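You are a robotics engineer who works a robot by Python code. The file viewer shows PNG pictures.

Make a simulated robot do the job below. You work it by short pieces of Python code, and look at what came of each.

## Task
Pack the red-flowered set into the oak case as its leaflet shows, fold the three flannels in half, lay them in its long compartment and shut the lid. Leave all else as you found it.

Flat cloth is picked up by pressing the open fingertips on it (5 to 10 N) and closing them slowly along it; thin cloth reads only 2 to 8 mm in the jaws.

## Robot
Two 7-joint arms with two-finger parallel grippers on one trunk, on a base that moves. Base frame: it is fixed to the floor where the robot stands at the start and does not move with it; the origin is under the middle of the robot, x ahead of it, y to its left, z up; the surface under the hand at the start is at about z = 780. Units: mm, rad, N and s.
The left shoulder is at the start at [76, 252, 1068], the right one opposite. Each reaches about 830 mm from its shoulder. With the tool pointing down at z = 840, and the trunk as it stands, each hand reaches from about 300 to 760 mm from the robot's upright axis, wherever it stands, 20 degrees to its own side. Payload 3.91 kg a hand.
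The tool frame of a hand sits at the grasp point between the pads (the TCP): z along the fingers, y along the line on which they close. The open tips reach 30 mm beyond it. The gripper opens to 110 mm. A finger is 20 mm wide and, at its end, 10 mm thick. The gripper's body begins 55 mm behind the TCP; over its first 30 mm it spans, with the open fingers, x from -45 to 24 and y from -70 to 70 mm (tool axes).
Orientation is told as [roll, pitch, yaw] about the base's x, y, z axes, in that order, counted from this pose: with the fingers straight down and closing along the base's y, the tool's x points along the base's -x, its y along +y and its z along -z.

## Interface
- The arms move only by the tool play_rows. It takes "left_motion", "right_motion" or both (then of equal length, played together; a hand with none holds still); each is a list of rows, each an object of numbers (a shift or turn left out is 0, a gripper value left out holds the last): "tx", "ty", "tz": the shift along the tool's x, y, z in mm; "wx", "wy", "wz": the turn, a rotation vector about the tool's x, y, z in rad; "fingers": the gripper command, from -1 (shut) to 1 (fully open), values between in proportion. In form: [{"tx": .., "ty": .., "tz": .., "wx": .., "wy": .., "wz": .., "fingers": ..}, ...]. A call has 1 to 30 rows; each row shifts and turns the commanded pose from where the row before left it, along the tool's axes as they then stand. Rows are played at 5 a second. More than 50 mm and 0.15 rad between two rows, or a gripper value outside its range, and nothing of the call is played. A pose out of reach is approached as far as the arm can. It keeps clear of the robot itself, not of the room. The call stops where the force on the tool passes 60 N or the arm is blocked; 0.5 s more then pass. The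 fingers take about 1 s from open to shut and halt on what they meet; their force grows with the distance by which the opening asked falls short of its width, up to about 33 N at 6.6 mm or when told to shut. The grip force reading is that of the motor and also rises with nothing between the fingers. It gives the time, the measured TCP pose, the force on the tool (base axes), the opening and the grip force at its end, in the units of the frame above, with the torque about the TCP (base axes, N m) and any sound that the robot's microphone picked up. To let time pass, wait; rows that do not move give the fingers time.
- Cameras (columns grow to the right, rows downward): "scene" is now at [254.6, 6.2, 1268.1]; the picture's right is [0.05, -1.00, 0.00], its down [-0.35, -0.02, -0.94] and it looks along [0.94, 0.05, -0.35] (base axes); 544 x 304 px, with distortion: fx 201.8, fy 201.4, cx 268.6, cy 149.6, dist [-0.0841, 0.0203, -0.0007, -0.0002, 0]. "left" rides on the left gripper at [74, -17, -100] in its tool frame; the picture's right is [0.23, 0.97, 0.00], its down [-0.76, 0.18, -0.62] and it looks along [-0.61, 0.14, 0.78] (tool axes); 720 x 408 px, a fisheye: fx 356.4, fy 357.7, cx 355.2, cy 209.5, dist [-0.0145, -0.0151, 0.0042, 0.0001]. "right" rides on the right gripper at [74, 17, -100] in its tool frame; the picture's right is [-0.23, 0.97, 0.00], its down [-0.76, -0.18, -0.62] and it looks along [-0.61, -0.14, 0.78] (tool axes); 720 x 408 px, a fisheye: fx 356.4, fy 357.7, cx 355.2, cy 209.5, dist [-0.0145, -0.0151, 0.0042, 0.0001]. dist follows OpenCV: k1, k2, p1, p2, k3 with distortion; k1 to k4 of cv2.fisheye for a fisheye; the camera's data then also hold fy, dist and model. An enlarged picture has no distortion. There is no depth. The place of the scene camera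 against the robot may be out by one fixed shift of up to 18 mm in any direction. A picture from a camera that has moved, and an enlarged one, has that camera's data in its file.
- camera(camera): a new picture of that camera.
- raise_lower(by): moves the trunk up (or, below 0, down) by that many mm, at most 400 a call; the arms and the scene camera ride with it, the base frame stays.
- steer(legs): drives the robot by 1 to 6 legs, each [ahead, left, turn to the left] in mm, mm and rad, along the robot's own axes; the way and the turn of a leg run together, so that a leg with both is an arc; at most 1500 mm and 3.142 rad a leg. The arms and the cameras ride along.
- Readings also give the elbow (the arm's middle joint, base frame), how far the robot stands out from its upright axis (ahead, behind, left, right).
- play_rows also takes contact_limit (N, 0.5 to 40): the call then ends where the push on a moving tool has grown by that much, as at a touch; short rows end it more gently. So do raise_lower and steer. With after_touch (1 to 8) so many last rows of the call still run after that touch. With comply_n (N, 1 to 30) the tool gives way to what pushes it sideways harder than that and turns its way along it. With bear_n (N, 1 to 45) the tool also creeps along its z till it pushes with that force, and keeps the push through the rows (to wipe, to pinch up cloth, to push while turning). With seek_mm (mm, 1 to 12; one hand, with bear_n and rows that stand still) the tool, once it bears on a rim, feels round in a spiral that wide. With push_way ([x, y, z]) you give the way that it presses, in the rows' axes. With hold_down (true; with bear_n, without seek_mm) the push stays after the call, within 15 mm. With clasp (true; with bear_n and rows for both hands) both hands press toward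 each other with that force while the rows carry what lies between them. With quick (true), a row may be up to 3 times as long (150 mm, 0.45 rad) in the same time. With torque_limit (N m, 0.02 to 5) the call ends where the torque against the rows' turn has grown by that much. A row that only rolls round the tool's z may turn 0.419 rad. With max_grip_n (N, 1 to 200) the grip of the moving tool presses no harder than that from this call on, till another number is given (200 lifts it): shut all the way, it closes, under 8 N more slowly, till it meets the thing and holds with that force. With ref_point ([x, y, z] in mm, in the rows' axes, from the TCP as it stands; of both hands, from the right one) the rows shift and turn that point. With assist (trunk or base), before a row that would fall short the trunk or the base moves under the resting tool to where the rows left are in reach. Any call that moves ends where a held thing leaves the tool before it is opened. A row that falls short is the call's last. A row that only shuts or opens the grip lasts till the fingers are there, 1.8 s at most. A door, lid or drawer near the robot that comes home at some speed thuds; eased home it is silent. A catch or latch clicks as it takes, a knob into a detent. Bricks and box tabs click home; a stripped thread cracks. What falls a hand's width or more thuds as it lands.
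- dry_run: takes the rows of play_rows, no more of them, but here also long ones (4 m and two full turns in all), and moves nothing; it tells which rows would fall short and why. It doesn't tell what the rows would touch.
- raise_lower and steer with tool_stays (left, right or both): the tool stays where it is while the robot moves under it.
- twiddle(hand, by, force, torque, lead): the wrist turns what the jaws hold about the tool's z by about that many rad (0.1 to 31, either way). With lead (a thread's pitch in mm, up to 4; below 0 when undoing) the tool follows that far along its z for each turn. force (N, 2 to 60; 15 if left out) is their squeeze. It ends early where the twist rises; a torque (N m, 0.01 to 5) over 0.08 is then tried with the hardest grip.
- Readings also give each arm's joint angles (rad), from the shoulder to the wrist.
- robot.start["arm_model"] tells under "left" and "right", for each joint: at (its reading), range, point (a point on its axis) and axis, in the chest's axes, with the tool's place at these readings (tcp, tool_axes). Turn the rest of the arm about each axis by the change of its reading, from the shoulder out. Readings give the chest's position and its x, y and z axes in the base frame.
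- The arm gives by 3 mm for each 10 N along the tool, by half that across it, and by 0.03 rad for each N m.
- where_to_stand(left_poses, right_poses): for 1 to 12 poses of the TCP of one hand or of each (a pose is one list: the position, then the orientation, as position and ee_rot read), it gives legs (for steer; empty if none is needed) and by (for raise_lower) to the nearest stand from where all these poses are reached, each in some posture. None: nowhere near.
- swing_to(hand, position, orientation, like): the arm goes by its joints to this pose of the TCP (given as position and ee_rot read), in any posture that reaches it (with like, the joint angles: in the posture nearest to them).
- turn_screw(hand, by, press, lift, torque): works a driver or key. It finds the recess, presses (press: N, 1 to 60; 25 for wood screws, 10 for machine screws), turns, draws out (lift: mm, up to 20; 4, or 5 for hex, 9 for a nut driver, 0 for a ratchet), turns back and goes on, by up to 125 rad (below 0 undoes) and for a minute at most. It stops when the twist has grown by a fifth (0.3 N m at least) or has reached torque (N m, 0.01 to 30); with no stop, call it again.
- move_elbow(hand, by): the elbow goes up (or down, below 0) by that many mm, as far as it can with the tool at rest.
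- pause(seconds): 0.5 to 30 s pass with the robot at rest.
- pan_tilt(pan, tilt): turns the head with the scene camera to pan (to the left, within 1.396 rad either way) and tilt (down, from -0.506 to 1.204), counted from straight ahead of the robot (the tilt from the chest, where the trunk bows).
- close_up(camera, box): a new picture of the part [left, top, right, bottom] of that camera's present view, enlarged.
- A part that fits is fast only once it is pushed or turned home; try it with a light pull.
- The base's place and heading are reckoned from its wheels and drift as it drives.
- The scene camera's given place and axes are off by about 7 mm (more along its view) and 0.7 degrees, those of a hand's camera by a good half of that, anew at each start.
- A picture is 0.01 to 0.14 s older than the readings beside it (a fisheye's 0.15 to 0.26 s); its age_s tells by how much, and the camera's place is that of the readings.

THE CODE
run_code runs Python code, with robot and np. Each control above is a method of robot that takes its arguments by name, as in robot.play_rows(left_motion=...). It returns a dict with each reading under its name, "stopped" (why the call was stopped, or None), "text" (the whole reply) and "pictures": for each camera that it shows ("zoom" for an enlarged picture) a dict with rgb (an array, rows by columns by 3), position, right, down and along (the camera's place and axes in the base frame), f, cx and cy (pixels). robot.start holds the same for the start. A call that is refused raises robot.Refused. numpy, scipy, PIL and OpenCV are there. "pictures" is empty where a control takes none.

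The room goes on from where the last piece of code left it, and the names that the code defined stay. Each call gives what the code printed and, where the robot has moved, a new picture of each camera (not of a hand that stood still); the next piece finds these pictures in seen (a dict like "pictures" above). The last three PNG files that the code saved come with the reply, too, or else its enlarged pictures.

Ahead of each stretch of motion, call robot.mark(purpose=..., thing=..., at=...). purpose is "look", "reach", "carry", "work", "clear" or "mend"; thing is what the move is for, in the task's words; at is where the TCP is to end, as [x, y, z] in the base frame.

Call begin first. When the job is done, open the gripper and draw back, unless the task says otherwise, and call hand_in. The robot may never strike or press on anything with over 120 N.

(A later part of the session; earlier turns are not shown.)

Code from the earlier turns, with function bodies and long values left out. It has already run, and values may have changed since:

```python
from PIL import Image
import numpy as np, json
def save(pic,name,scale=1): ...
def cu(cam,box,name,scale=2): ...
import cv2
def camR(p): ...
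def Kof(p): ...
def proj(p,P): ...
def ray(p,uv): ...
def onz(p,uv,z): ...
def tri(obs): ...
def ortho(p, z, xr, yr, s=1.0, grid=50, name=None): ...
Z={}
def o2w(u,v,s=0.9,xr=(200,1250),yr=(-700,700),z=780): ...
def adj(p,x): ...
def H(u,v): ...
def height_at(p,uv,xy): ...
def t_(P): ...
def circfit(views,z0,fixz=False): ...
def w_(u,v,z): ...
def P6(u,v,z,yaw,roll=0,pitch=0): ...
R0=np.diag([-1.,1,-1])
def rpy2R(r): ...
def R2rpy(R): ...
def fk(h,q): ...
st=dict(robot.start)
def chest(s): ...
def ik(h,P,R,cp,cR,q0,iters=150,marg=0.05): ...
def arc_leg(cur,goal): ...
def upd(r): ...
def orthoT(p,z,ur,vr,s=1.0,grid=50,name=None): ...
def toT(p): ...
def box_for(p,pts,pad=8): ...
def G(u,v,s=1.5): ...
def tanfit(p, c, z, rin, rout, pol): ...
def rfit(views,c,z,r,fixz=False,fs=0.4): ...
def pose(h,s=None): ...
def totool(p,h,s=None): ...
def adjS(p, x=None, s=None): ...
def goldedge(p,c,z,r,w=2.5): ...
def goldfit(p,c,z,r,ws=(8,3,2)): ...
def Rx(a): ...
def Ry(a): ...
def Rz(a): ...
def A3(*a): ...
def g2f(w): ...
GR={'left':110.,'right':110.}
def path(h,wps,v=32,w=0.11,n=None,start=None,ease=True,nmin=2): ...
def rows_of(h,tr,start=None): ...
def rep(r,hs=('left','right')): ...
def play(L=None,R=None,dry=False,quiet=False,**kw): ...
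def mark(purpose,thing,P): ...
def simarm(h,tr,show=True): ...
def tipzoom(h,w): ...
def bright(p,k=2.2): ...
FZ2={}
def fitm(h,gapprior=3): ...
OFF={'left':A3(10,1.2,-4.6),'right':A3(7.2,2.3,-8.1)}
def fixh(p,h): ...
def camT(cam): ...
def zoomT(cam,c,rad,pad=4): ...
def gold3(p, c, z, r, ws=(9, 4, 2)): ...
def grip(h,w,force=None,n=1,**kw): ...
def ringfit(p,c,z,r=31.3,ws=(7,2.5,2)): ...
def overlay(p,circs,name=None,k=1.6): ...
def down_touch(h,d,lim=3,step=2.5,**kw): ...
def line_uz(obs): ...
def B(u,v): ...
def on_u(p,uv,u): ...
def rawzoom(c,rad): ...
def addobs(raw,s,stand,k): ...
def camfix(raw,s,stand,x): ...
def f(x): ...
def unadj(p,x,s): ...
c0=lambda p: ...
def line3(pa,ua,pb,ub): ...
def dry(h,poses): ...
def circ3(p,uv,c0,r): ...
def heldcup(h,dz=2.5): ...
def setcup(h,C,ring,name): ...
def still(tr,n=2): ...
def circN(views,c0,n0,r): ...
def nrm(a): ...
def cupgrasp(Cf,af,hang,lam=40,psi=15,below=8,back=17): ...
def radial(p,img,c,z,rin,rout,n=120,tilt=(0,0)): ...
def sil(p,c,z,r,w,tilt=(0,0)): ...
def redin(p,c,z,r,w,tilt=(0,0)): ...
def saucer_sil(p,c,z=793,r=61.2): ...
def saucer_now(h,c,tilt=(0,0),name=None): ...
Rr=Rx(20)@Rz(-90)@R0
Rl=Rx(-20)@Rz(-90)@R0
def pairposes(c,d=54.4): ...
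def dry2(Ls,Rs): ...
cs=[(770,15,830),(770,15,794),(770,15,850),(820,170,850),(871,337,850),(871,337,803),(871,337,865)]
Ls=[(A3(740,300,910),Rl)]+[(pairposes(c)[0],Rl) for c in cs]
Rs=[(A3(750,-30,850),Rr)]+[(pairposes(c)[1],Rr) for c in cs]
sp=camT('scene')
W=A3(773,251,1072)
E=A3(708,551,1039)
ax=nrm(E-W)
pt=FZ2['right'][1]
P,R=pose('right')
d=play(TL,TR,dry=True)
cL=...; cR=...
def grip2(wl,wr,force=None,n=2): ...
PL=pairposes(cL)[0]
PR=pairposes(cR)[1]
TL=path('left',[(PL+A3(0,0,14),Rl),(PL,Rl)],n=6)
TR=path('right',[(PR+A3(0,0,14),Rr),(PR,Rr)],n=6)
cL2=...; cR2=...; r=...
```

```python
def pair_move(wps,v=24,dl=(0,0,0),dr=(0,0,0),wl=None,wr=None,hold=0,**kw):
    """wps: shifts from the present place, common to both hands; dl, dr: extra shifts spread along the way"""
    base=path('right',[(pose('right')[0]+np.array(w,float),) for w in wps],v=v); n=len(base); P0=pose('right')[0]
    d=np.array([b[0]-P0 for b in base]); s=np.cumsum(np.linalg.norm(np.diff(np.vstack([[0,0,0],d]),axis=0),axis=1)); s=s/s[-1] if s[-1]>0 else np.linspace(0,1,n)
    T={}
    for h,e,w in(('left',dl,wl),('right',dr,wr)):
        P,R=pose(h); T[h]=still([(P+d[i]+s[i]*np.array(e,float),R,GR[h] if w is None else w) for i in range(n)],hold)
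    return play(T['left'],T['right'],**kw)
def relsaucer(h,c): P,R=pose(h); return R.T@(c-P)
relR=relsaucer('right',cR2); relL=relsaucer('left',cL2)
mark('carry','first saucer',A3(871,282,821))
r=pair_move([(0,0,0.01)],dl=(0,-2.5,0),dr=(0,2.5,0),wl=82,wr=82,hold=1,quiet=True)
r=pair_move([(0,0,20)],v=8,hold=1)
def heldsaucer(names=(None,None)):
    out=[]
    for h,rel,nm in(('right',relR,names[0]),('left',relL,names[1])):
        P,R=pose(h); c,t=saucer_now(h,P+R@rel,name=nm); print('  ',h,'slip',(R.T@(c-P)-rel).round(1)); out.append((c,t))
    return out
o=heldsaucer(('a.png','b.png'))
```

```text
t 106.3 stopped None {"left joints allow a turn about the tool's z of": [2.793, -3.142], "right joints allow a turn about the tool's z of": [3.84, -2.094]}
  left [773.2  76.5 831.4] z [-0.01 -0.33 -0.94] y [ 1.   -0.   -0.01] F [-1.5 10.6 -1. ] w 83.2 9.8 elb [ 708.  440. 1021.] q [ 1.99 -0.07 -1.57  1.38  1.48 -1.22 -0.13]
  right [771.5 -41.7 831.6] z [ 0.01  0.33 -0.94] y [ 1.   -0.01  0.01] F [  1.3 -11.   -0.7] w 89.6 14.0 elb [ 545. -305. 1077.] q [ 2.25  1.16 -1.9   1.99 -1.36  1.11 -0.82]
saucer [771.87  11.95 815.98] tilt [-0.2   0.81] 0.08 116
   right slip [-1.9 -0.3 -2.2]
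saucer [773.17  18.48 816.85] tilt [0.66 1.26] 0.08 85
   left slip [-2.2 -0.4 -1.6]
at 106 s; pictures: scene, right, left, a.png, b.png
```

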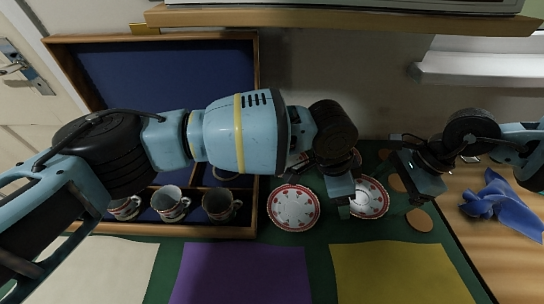

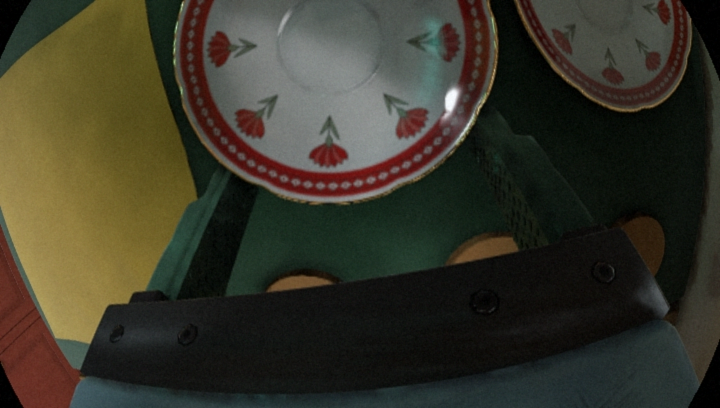

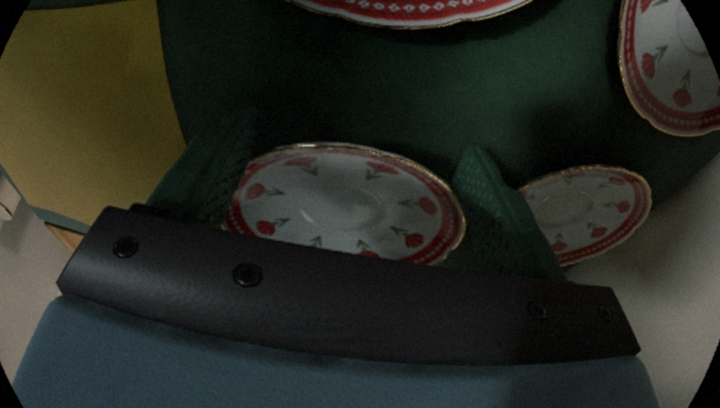

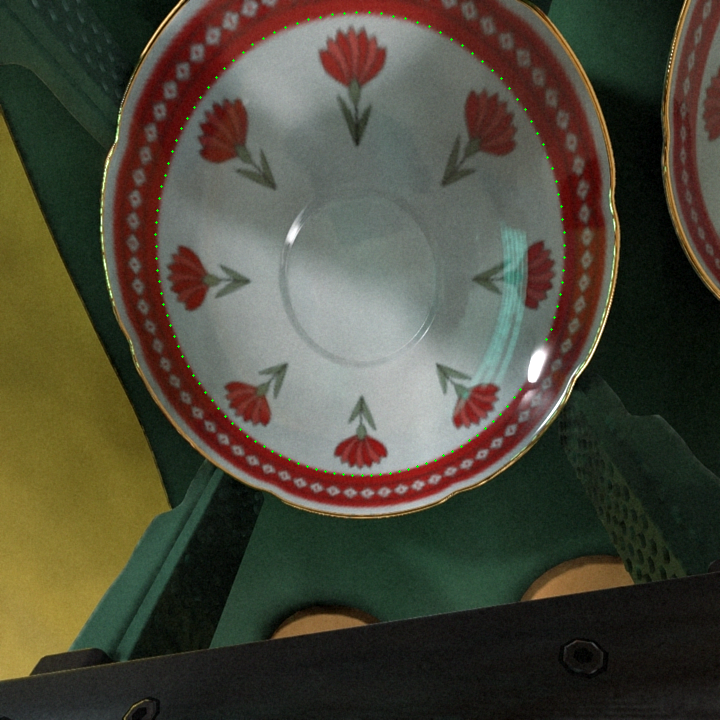

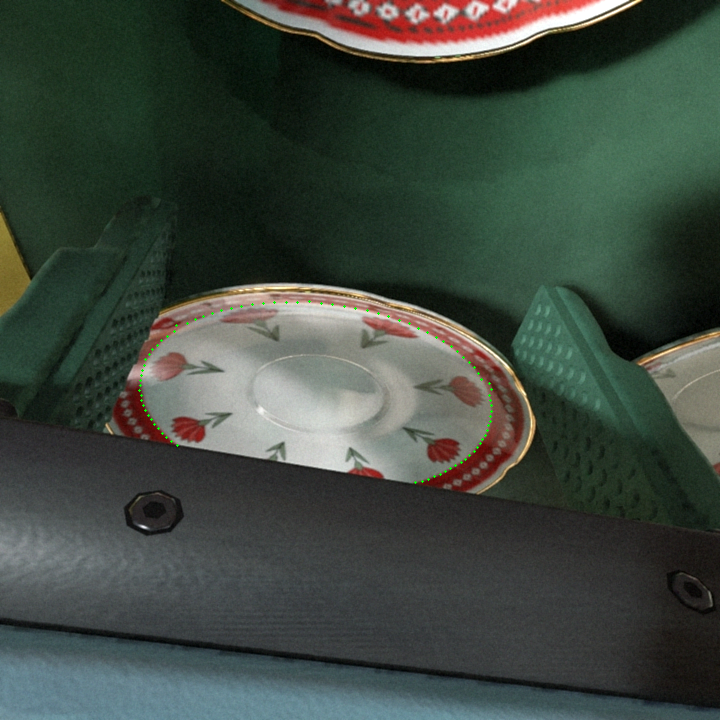

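```python
c0_=o[0][0]
wps=[A3(835,140,850)-c0_,A3(866,250,852)-c0_,A3(871,335.5,850)-c0_]
r=pair_move(wps,v=20,dl=(-3,-4,0),hold=2)
o=heldsaucer(('a.png',None))
zl_=zoomT('left',(868,337,800),75); save(zl_,'b.png',1.5)
zs=zoomT('scene',(868,337,820),100); Image.fromarray(bright(zs,1.6)).resize((1088,614),Image.LANCZOS).save('c.png')
```

```text
t 111.4 stopped None {'left_mean force': [2.23, 15.35, -3.12], 'right_mean force': [-2.38, -15.55, 1.12], "left joints allow a turn about the tool's z of": [2.269, -3.665], "right joints allow a turn about the tool's z of": [4.014, -2.443]}
  left [867.6 397.7 861.1] z [-0.01 -0.32 -0.95] y [ 1.   -0.01 -0.  ] F [-4.3 15.7 -3.1] w 83.2 6.6 elb [ 655.  681. 1036.] q [ 2.01  0.68 -1.47  1.6   1.69 -1.34 -0.7 ]
  right [870.2 279.6 869.1] z [ 0.01  0.33 -0.94] y [ 1.   -0.01  0.01] F [  4.3 -16.1   0.8] w 88.0 12.8 elb [ 716.  -48. 1095.] q [ 2.24  0.2  -1.79  1.36 -1.28  1.1  -0.46]
saucer [868.51 330.91 854.29] tilt [-6.08 -6.25] 0.29 99
   right slip [-3.9 -2.7 -3.9]
saucer [867.42 341.24 843.4 ] tilt [-0.41  1.9 ] 0.54 82
   left slip [ 0.1 -0.1  0.5]
at 111 s; pictures: scene, right, left, a.png, b.png, c.png
```

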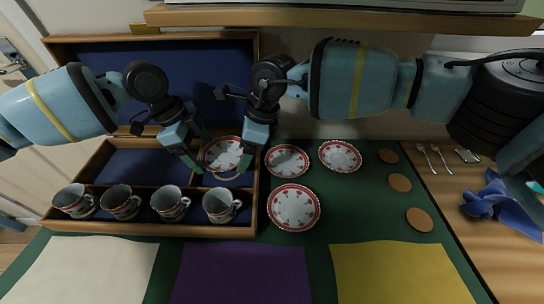

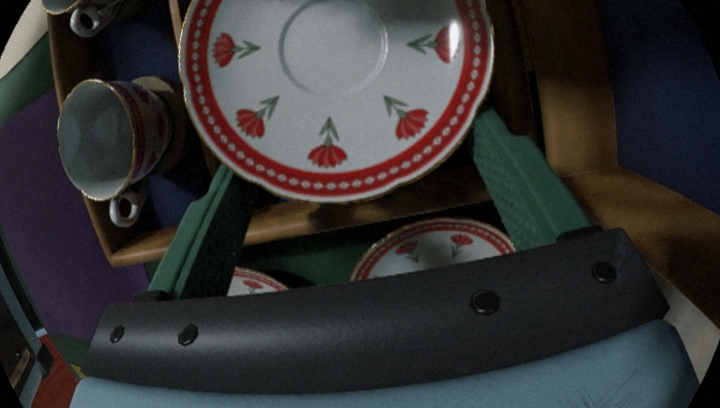

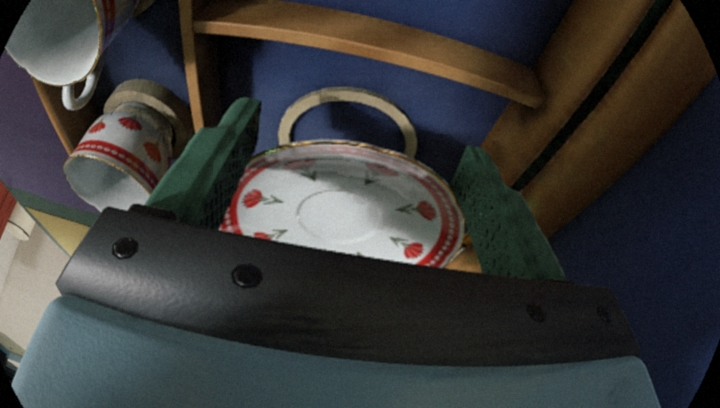

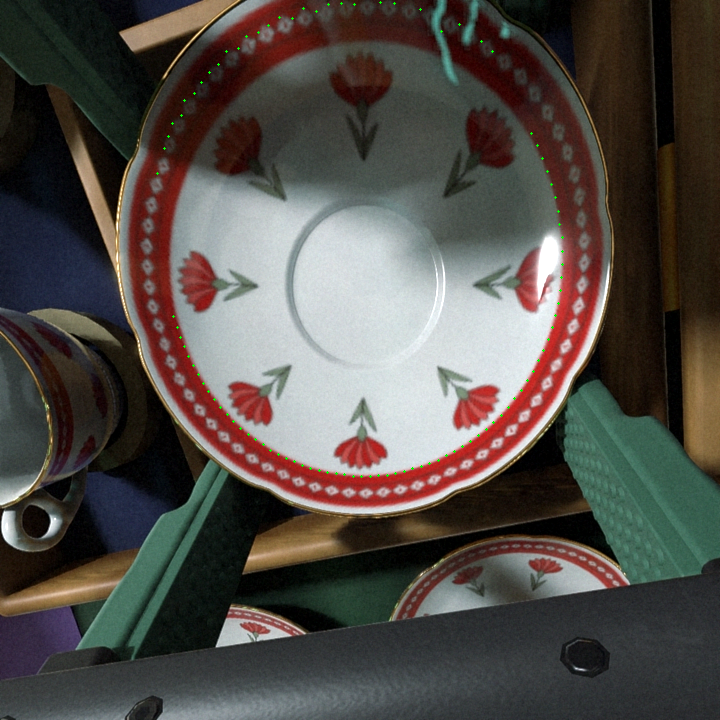

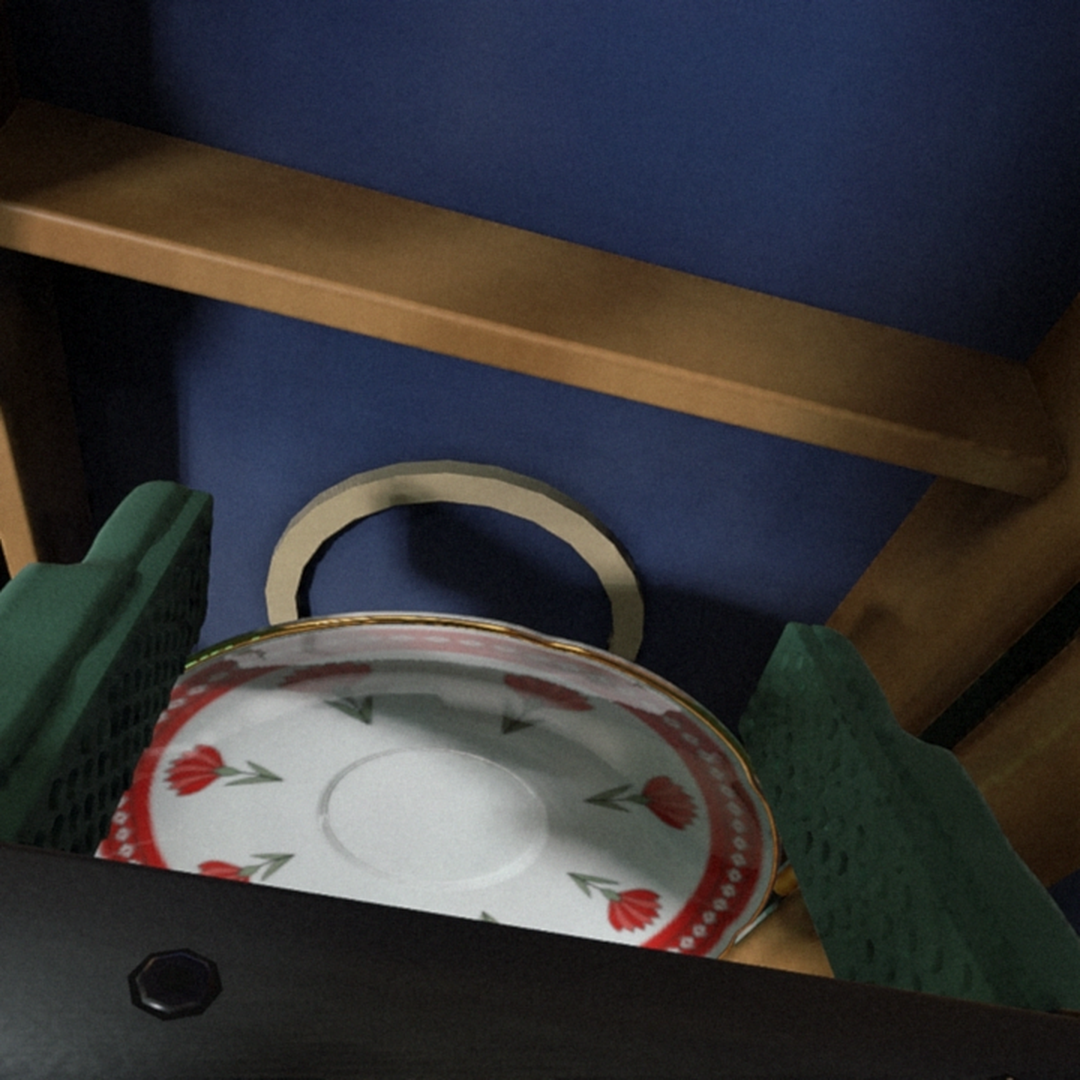

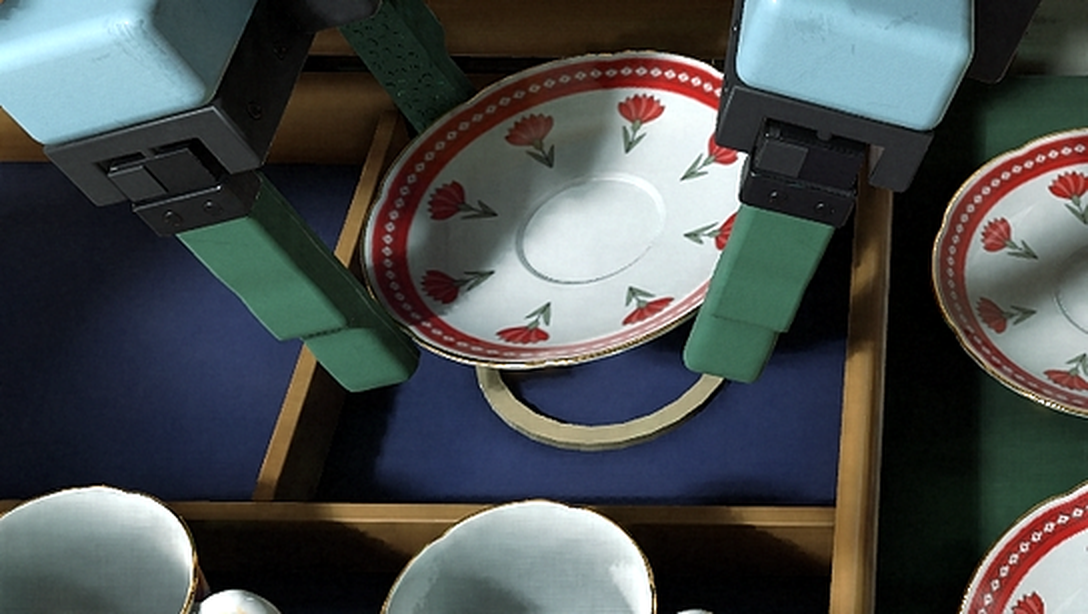

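```python
def fit_saucer(z,c,tilt=(0,0),ws=(5,3,2,1.5),draw=False):
    best=None
    for t0 in [np.array(tilt,float)+d for d in ((0,0),(0,4),(0,-4),(4,0),(-4,0))]:
        C=np.array(c,float)-A3(0,0,4.6); t=t0
        try:
            for w in ws: e=redin(z,C[:2],C[2],50.0,w,t); C,t,m=circ3(z,e,C,50.0)
        except Exception as ex: continue
        n=nrm([np.radians(t[0]),np.radians(t[1]),1]); D=ray(z,e); X=z['position']+D*(((C-z['position'])@n)/(D@n))[:,None]
        inl=int((np.abs(np.linalg.norm(X-C,axis=1)-50)<0.35).sum())
        if best is None or inl>best[0]: best=(inl,C+4.6*n,t,e)
    return best
def saucer_now(h,c,tilt=(0,0),name=None,rad=68):
    z=zoomT(h,c,rad); inl,Cr,t,e=fit_saucer(z,c,tilt)
    print(h,'saucer',Cr.round(2),'tilt',t.round(2),inl)
    if name:
        im=bright(z,1.4)
        for u,v in e: cv2.circle(im,(int(u),int(v)),1,(0,255,0),-1)
        Image.fromarray(im).save(name)
    return Cr,t
cR3,tR3=saucer_now('right',(871,335,851),(0,6),'a.png'); cL3,tL3=saucer_now('left',(868,339,848),(0,6),'b.png'); cS3,tS3=saucer_now('scene',(869,337,850),(0,6),'c.png')
for nm,p in(('left',zl_),('scene',zs)):
    for zz in(789,792): print(nm,ringfit(p,(868,337),zz,40.2,(6,3,1.5)))
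for zz in(789,792): print('right earlier',ringfit(Z['R_sring'],(871,337),zz,40.2,(4,2,1.5)))
```

```text
right saucer [871.09 333.7  850.21] tilt [-0.11  6.93] 119
left saucer [867.03 340.04 851.29] tilt [0.72 7.4 ] 77
scene saucer [865.96 339.53 852.68] tilt [0.7 7.4] 91
left (array([866.42, 338.56,  40.3 , 789.  ]), np.float64(0.09))
left (array([866.07, 341.71,  39.47, 792.  ]), np.float64(0.11))
scene (array([871.28, 341.93,  43.65, 789.  ]), np.float64(0.29))
scene (array([870.07, 341.05,  44.3 , 792.  ]), np.float64(0.43))
right earlier (array([873.5 , 335.72,  40.68, 789.  ]), np.float64(0.15))
right earlier (array([871.95, 336.47,  40.14, 792.  ]), np.float64(0.13))
at 111 s; pictures: a.png, b.png, c.png
```

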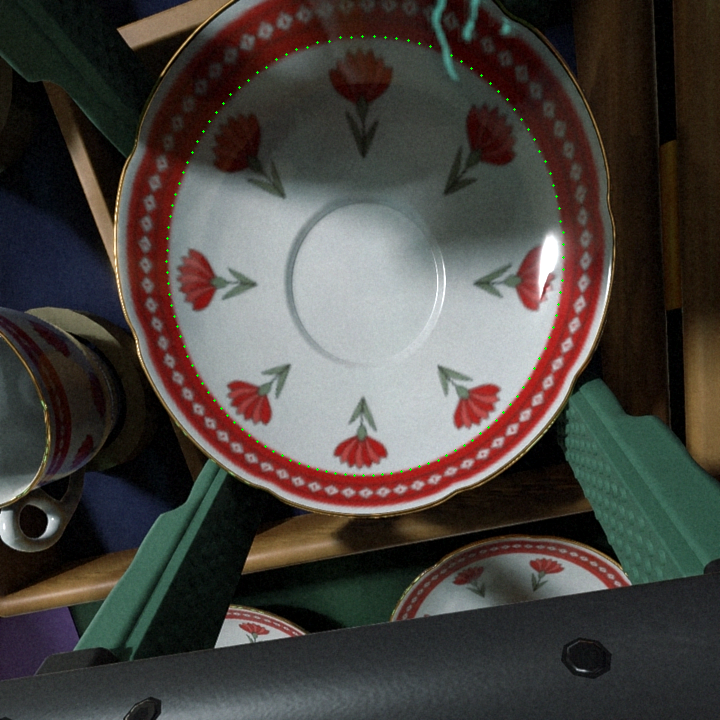

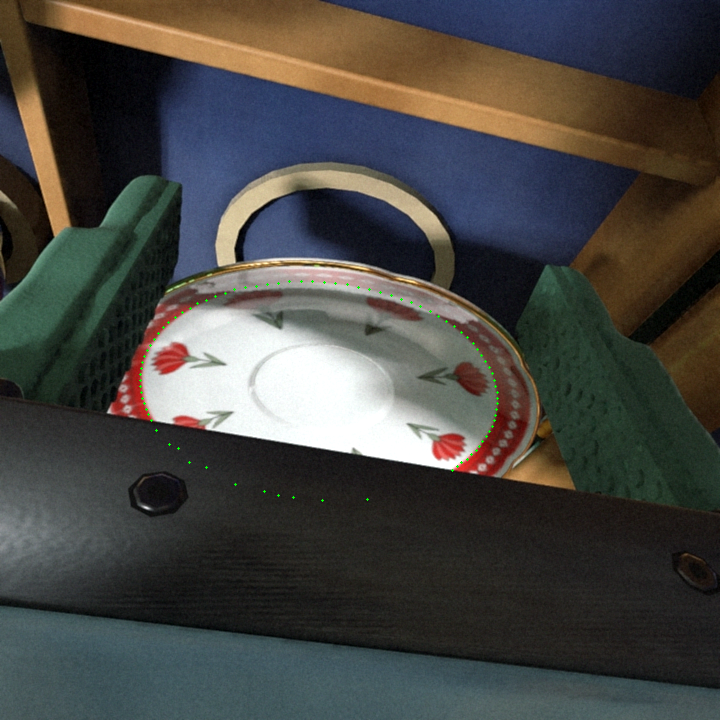

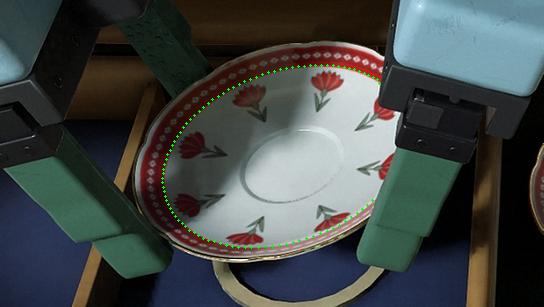

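```python
def pair_rows(D,wl=None,wr=None):
    # D: list of (left shift, right shift), cumulative, in table axes; rows use the commanded (nominal) tool axes
    out={}
    for k,(h,R,w) in enumerate((('left',Rl,wl),('right',Rr,wr))):
        last=np.zeros(3); rows=[]
        for i,d in enumerate(D):
            t=R.T@(np.array(d[k],float)-last); last=np.array(d[k],float); row=dict(tx=float(t[0]),ty=float(t[1]),tz=float(t[2]))
            if i==0 and w is not None: row['fingers']=g2f(w); GR[h]=w
            rows.append(row)
        out[h+'_motion']=rows
    return out
def pair_move(wps,v=24,dl=(0,0,0),dr=(0,0,0),wl=None,wr=None,hold=0,upto=1.0,quiet=False,ease=True,**kw):
    P0=pose('right')[0]; base=path('right',[(P0+np.array(w,float),) for w in wps],v=v,ease=ease); n=len(base)
    d=np.array([b[0]-P0 for b in base]); s=np.cumsum(np.linalg.norm(np.diff(np.vstack([[0,0,0],d]),axis=0),axis=1)); s=np.minimum(1,s/s[-1]/upto)
    D=[(d[i]+s[i]*np.array(dl,float),d[i]+s[i]*np.array(dr,float)) for i in range(n)]; D+=[D[-1]]*hold
    rows=pair_rows(D,wl,wr)
    for i in range(0,len(D),30):
        r=upd(robot.play_rows(**{k:x[i:i+30] for k,x in rows.items()},**kw))
        if r['stopped']: break
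    if not quiet: rep(r)
    return r
r=pair_move([(-0.3,-0.5,-14)],v=6,dl=(-1.5,0.5,5.3),dr=(1,0,-5.3),hold=1)
cL4,tL4=saucer_now('left',(867,340,837),(0,0),'b.png'); cS4,tS4=saucer_now('scene',(866,339,838),(0,0),'c.png')
if abs(tS4[1])<2.5:
    r=pair_move([(0,0,-42)],v=3.5,ease=False,contact_limit=4)
    cR5,_=saucer_now('right',(871,334,cS4[2]-(cS4[2]-804)),(0,0),'a.png')
    zs=zoomT('scene',(868,337,810),100); Image.fromarray(bright(zs,1.6)).resize((1088,614),Image.LANCZOS).save('c.png')
```

```text
t 112.7 stopped None {"left joints allow a turn about the tool's z of": [2.269, -3.665], "right joints allow a turn about the tool's z of": [4.014, -2.443]}
  left [866.9 398.1 853.8] z [-0.01 -0.32 -0.95] y [ 1.    0.   -0.01] F [-1.3 15.2 -0.9] w 83.2 6.6 elb [ 653.  681. 1033.] q [ 2.    0.68 -1.48  1.6   1.68 -1.33 -0.7 ]
  right [870.5 279.3 848.7] z [ 0.01  0.33 -0.94] y [ 1.   -0.01  0.  ] F [  1.8 -15.9  -1. ] w 87.6 15.2 elb [ 716.  -45. 1087.] q [ 2.21  0.19 -1.82  1.35 -1.28  1.06 -0.48]
left saucer [866.87 340.26 837.3 ] tilt [ 0.92 -2.06] 77
scene saucer [866.12 339.7  838.68] tilt [ 0.96 -1.73] 95
t 115.4 stopped stopped in row 11 (right hand): the force on the tool changed by as much as was asked; the commanded pose now lies on the row's line, as far along as the tool got {"left joints allow a turn about the tool's z of": [2.269, -3.665], "right joints allow a turn about the tool's z of": [4.014, -2.443], 'stopped in row 11 (right hand)': "the force on the tool changed by as much as was asked; the commanded pose now lies on the row's line, as far along as the tool got"}
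  left [866.9 402.2 821.5] z [-0.01 -0.32 -0.95] y [ 1.    0.   -0.01] F [-0.3  7.1 -0.6] w 75.2 10.7 elb [ 651.  680. 1017.] q [ 1.94  0.68 -1.49  1.58  1.64 -1.3  -0.71]
  right [870.7 276.4 819.2] z [ 0.01  0.32 -0.95] y [ 1.   -0.01  0.  ] F [-0.  -7.5  0.3] w 81.6 4.0 elb [ 718.  -44. 1071.] q [ 2.17  0.19 -1.84  1.34 -1.32  1.02 -0.48]
right saucer [870.56 338.21 807.61] tilt [0.58 0.57] 95
at 116 s; pictures: scene, right, left, b.png, a.png, c.png
```

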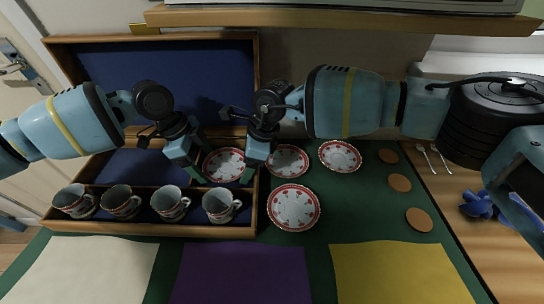

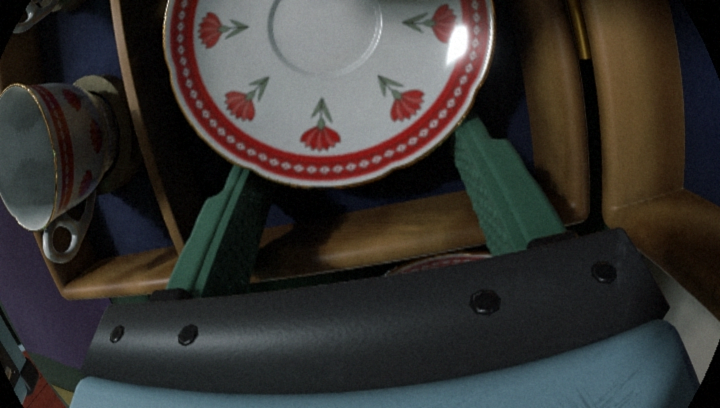

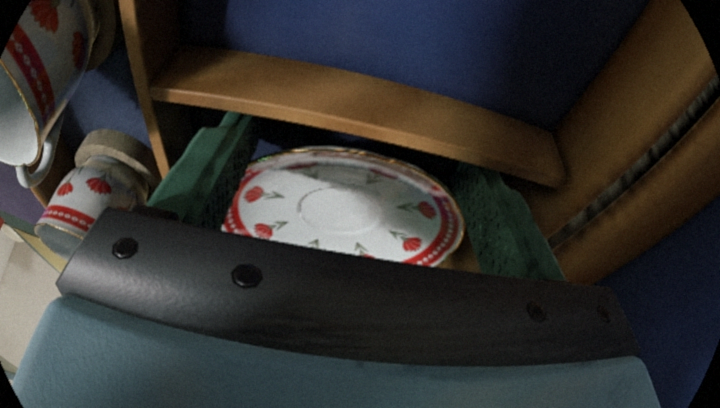

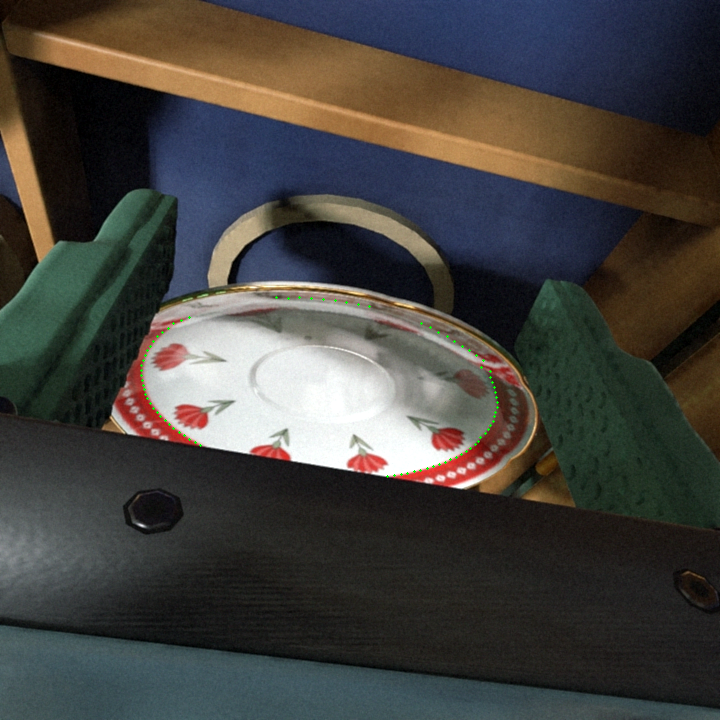

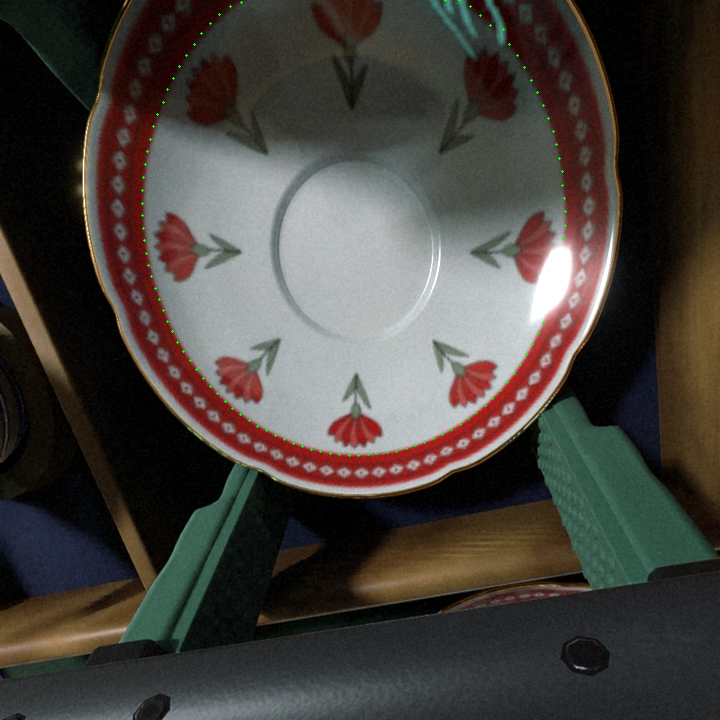

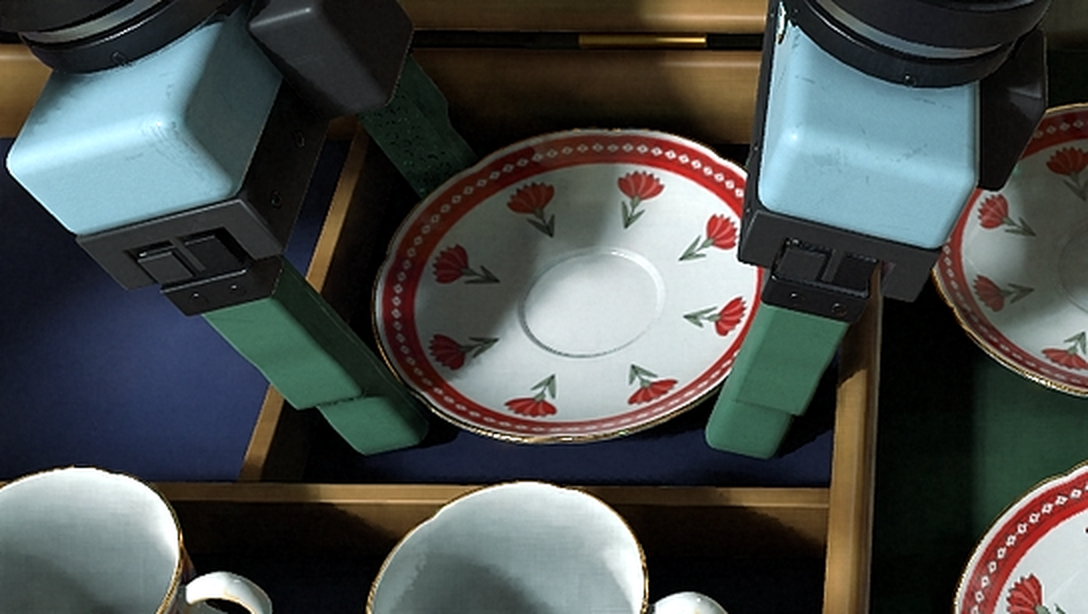

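```python
mark('clear','first saucer',pose('right')[0]+A3(0,0,48))
wl0,wr0=st['left_gripper_width'],st['right_gripper_width']
r=upd(robot.play_rows(left_motion=[{'fingers':g2f(w)} for w in np.linspace(wl0,104,7)[1:]]+[{'tx':0.}],right_motion=[{'fingers':g2f(w)} for w in np.linspace(wr0,104,7)[1:]]+[{'tx':0.}])); GR['left']=GR['right']=104; rep(r)
cR5,_=saucer_now('right',(871,337,804),(0,0),'a.png'); cS5,_=saucer_now('scene',(866,341,805),(0,0),'b.png')
```

```text
t 117.7 stopped None {'left_mean force': [0.43, 0.32, -0.68], 'right_mean force': [-0.69, -0.88, -0.27], "left joints allow a turn about the tool's z of": [2.269, -3.665], "right joints allow a turn about the tool's z of": [4.014, -2.443]}
  left [866.7 398.9 822.8] z [-0.01 -0.32 -0.95] y [ 1.    0.   -0.01] F [ 0.3 -0.6 -0.7] w 103.6 0.0 elb [ 651.  680. 1017.] q [ 1.94  0.68 -1.48  1.59  1.64 -1.29 -0.71]
  right [870.1 279.9 819.1] z [ 0.    0.33 -0.94] y [ 1.   -0.01  0.  ] F [-0.   0.3 -0.1] w 104.0 0.1 elb [ 717.  -43. 1070.] q [ 2.16  0.18 -1.84  1.33 -1.32  1.02 -0.49]
right saucer [870.73 333.66 804.1 ] tilt [-0.91 -0.19] 110
scene saucer [866.25 339.7  806.57] tilt [0.16 0.09] 99
at 118 s; pictures: scene, right, left, a.png, b.png
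```

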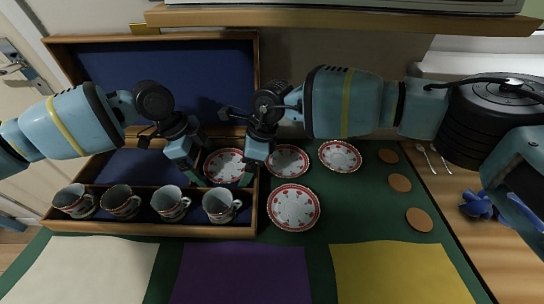

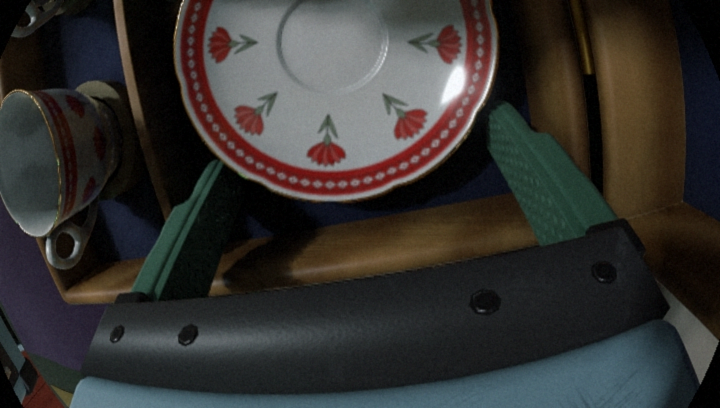

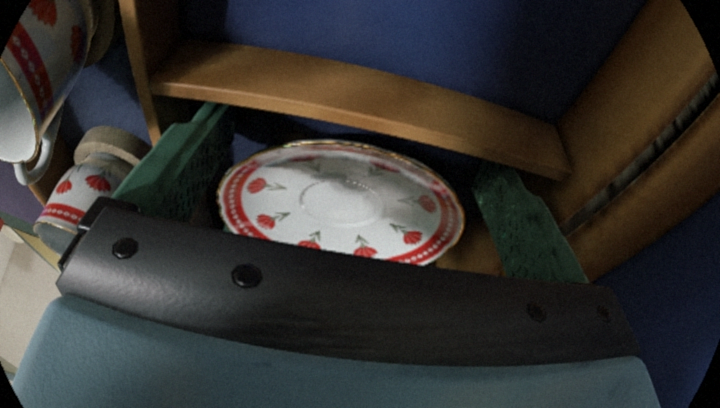

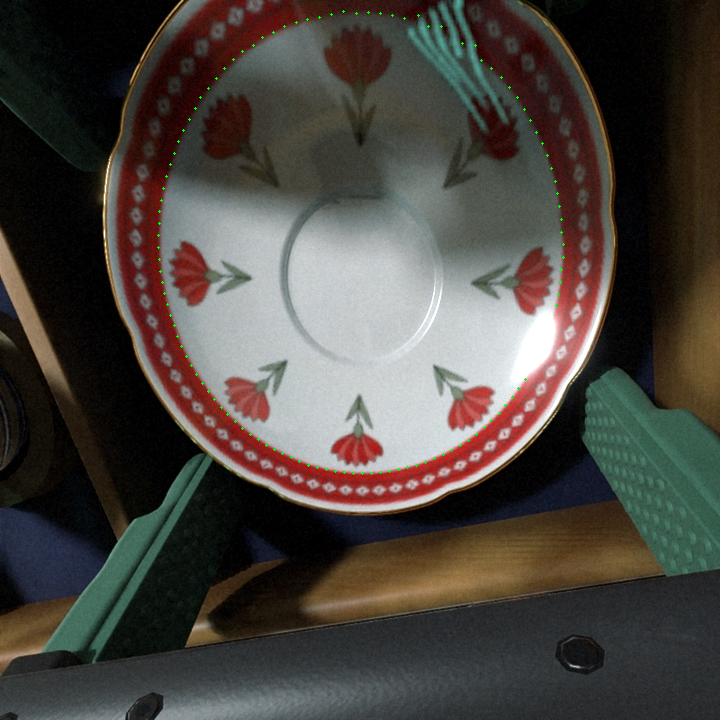

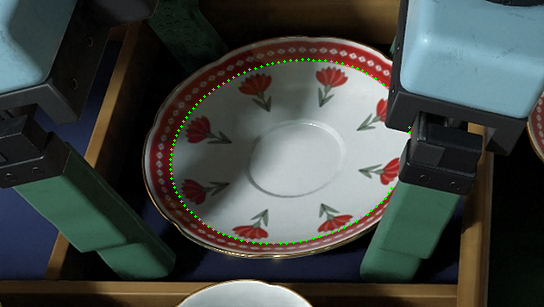

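```python
DISC={}
for k,c in dict(d1=(722,-122),d2=(826,-122),d3=(922,-128)).items():
    z=zoomT('scene',(*c,785),42); x,e=ringfit(z,c,785,30,(8,4,2)); print(k,x,e); DISC[k]=x
RD=Rz(-90)@R0
PL,RL_=pose('left'); PR,RR_=pose('right')
TL=path('left',[(PL+A3(0,3,45),Rl,104),(A3(850,470,895),Rl,104),(A3(810,560,905),Rl,104)],v=24)
Ph=A3(826,-124,842)
TR=path('right',[(PR+A3(0,-2,45),Rr,104),(A3(850,180,866),Rr,95),(A3(830,-70,855),RD,80),(Ph,RD,78)],v=36)
simarm('right',TR)
d=play(TL,TR,dry=True)
if 'every row' in d['text']:
    mark('reach','first cork disc',Ph)
    r=play(TL,still(TR))
    z=zoomT('right',(826,-124,785),45); x,e=ringfit(z,(826,-124),785,30,(8,4,2)); print(x,e); overlay(z,[x],'a.png'); Z['disc']=z
```

```text
d1 [ 722.48 -117.7    29.63  785.  ] 0.11
d2 [ 825.96 -115.13   29.71  785.  ] 0.06
d3 [ 920.85 -123.6    29.55  785.  ] 0.13
[870. 280. 831.] 0.1 [ 2.18  0.19 -1.83  1.34 -1.3   1.04 -0.48] elb [ 717.  -44. 1076.] wr [ 869.  216. 1010.]
[869. 274. 865.] 0.1 [ 2.23  0.22 -1.8   1.37 -1.27  1.08 -0.49] elb [ 715.  -53. 1093.] wr [ 869.  209. 1043.]
[854. 203. 866.] 0.0 [ 2.26  0.43 -1.82  1.58 -1.29  1.07 -0.5 ] elb [ 698. -123. 1099.] wr [ 854.  138. 1044.]
[845. 133. 866.] 0.0 [ 2.29  0.59 -1.85  1.69 -1.31  1.12 -0.54] elb [ 676. -171. 1107.] wr [ 845.   80. 1048.]
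[839.  66. 864.] 0.0 [ 2.34  0.72 -1.9   1.75 -1.34  1.2  -0.6 ] elb [ 652. -207. 1113.] wr [ 839.   30. 1050.]
[835.  -2. 860.] 0.0 [ 2.37  0.83 -1.95  1.78 -1.39  1.27 -0.68] elb [ 626. -238. 1115.] wr [ 835.  -20. 1049.]
[830. -68. 855.] 0.0 [ 2.4   0.94 -2.01  1.78 -1.45  1.33 -0.77] elb [ 600. -263. 1114.] wr [ 830.  -69. 1045.]
[ 827. -116.  844.] 0.0 [ 2.4   1.03 -2.03  1.76 -1.47  1.33 -0.88] elb [ 577. -283. 1106.] wr [ 827. -116. 1034.]
[ 826. -124.  842.] 0.1 [ 2.4   1.05 -2.03  1.75 -1.48  1.33 -0.9 ] elb [ 573. -286. 1104.] wr [ 826. -124. 1032.]
DRY 16 every row is in reach
t 121.4 stopped None {'left_mean force': [-0.07, -0.8, -0.61], 'right_mean force': [-0.05, 0.39, -0.61], "left joints allow a turn about the tool's z of": [2.094, -4.014], "right joints allow a turn about the tool's z of": [3.84, -2.094]}
  left [810.8 560.4 904.8] z [-0.01 -0.34 -0.94] y [ 1.   -0.01 -0.  ] F [ 0.2 -0.8 -0.5] w 103.6 0.0 elb [ 547.  781. 1055.] q [ 2.02  1.13 -1.38  1.77  1.83 -1.46 -0.95]
  right [ 826.6 -124.7  842.3] z [ 0.  0. -1.] y [1. 0. 0.] F [-0.1  0.6 -0.5] w 80.0 0.1 elb [ 573. -286. 1102.] q [ 2.38  1.05 -2.    1.75 -1.48  1.34 -0.91]
[ 826.63 -120.96   29.39  785.  ] 0.09
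at 121 s; pictures: scene, right, left, a.png
```

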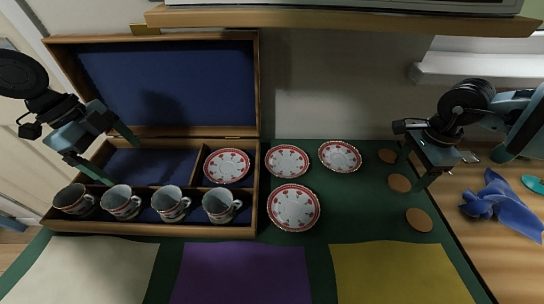

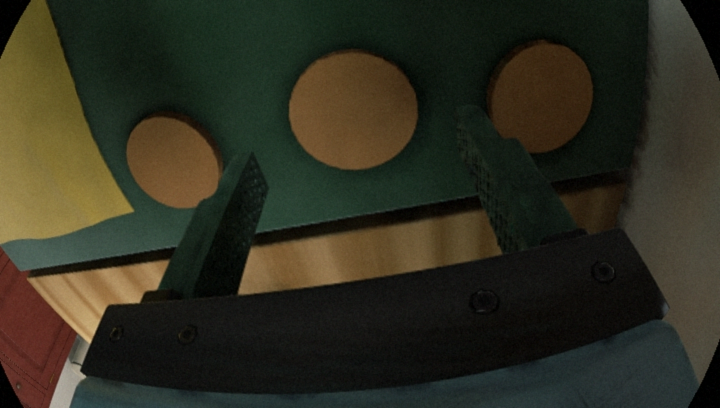

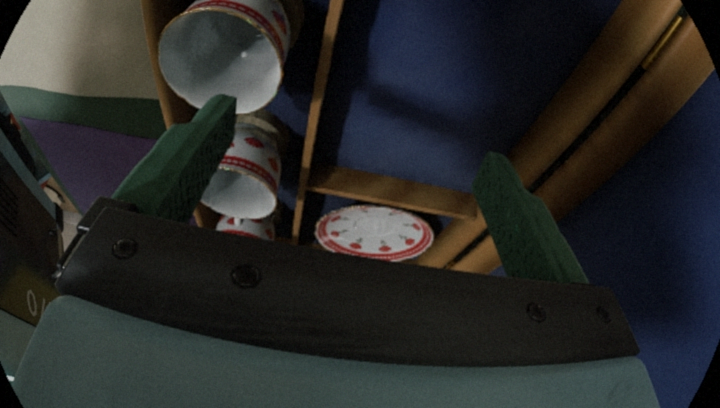

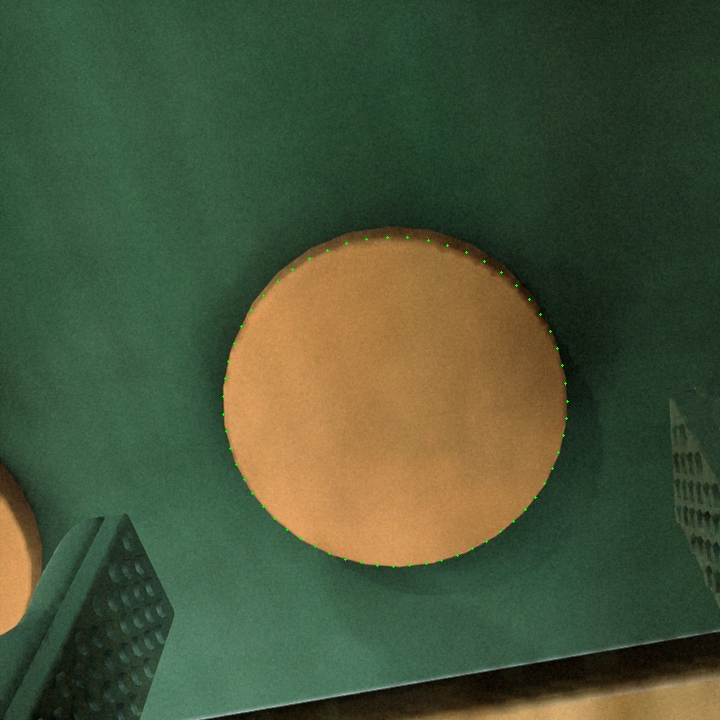

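```python
def takedisc(c,R,name,ztcp=808.6):
    Pg=A3(c[0],c[1],ztcp)
    mark('reach',name,Pg)
    play(R=path('right',[(Pg+A3(0,0,16),R),(Pg+A3(0,0,4),R)],v=12),quiet=True)
    r=down_touch('right',4,lim=3,step=2,quiet=True); print('touch',bool(r['stopped']),pose('right')[0])
    r=grip('right',0,22)
    return 52<st['right_gripper_width']<64
ok=takedisc((826.6,-121),RD,'first cork disc')
if ok:
    P,R=pose('right'); hov=A3(870.7,300,866)
    mark('carry','first cork disc',A3(870.7,333.7,828))
    r=play(R=still(path('right',[(P+A3(0,3,22),RD),(A3(838,20,850),RD),(A3(860,200,867),RD),(hov,RD)],v=30),1))
    P,R=pose('right'); c=P+R@A3(0,0,24)
    z=zoomT('right',c,40); x,e=ringfit(z,c,c[2],29.5,(4,2)); print('held disc',x,e,c); overlay(z,[x],'a.png')
    cR6,_=saucer_now('right',(870.7,333.7,804),name='b.png')
```

```text
touch False [ 827.25 -120.84  808.9 ]
t 124.8 stopped None {'left_mean force': [-0.13, -0.87, -0.58], 'right_mean force': [0.08, 0.58, -0.35], "right joints allow a turn about the tool's z of": [3.84, -2.094]}
  right [ 826.4 -120.8  809.1] z [ 0.  0. -1.] y [ 1.   -0.01  0.  ] F [-0.1  0.4 -0.3] w 58.4 20.1 elb [ 580. -282. 1092.] q [ 2.33  1.03 -2.05  1.74 -1.51  1.26 -0.88]
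t 128.9 stopped None {"right joints allow a turn about the tool's z of": [3.491, -2.443]}
  right [869.6 300.4 865.8] z [ 0.  0. -1.] y [1. 0. 0.] F [-0.2  0.4 -0.2] w 58.4 19.8 elb [ 713.   38. 1103.] q [ 2.25 -0.06 -1.83  1.1  -1.34  1.39 -0.45]
held disc [869.83 300.12  29.36 841.8 ] 0.1 [869.69 300.42 841.8 ]
right saucer [871.58 338.36 804.66] tilt [-0.12 -0.23] 93
at 129 s; pictures: scene, right, a.png, b.png
```

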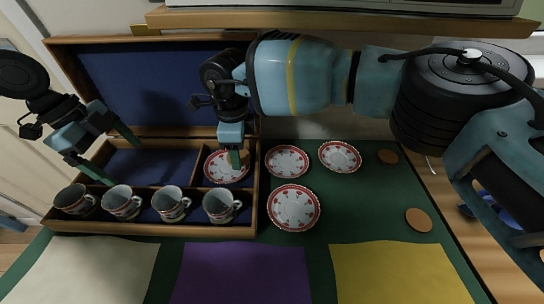

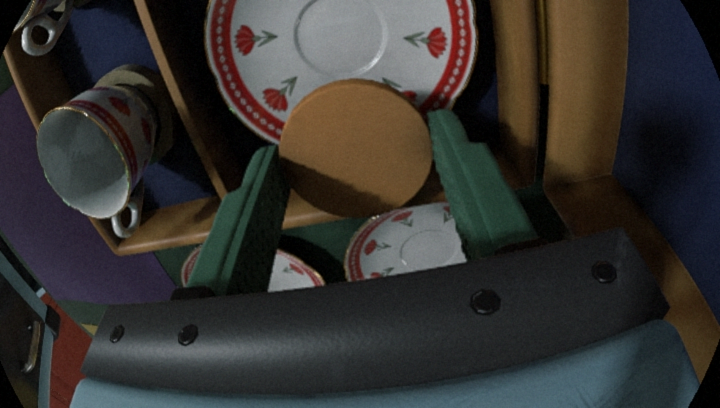

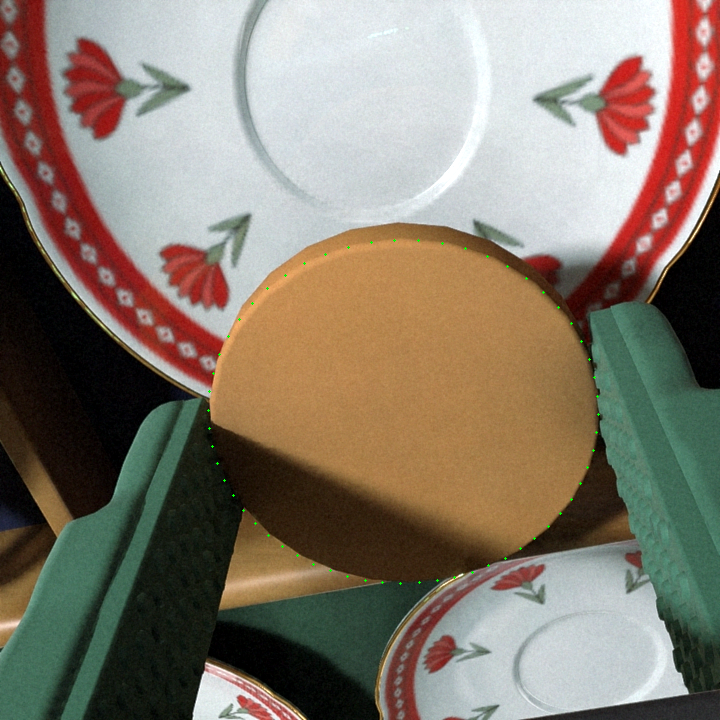

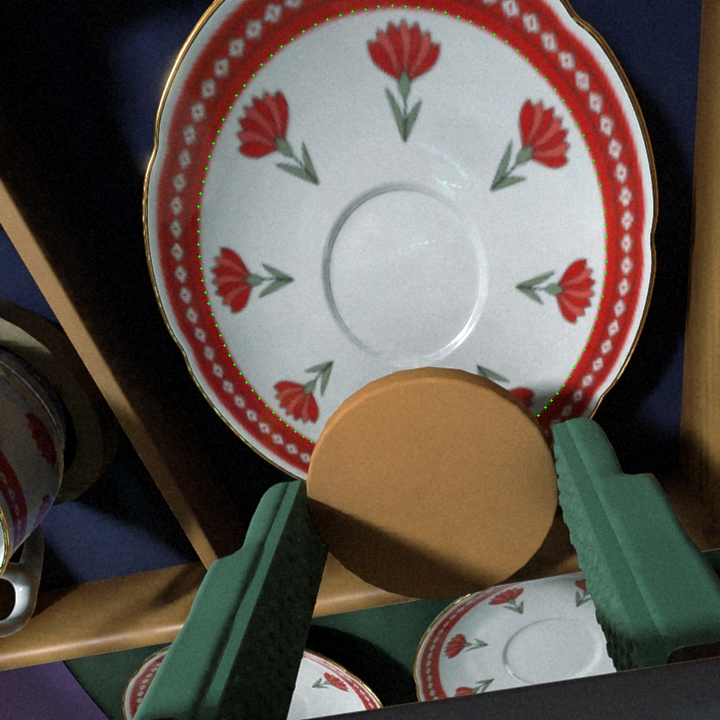

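```python
cR6,_=saucer_now('right',(870.7,336,804))
cS6,_=saucer_now('scene',(866.3,339.7,806))
z=zoomT('scene',(866,304,843),45); x,e=ringfit(z,(865,304),844,29.4,(5,3,1.5)); print('disc in scene',x,e); overlay(z,[x],'a.png')
```

```text
right saucer [871.58 338.29 804.75] tilt [-0.12 -0.37] 93
scene saucer [865.86 339.46 807.13] tilt [ 0.26 -0.14] 90
disc in scene [863.54 305.27  29.72 844.  ] 0.43
at 129 s; pictures: a.png
```

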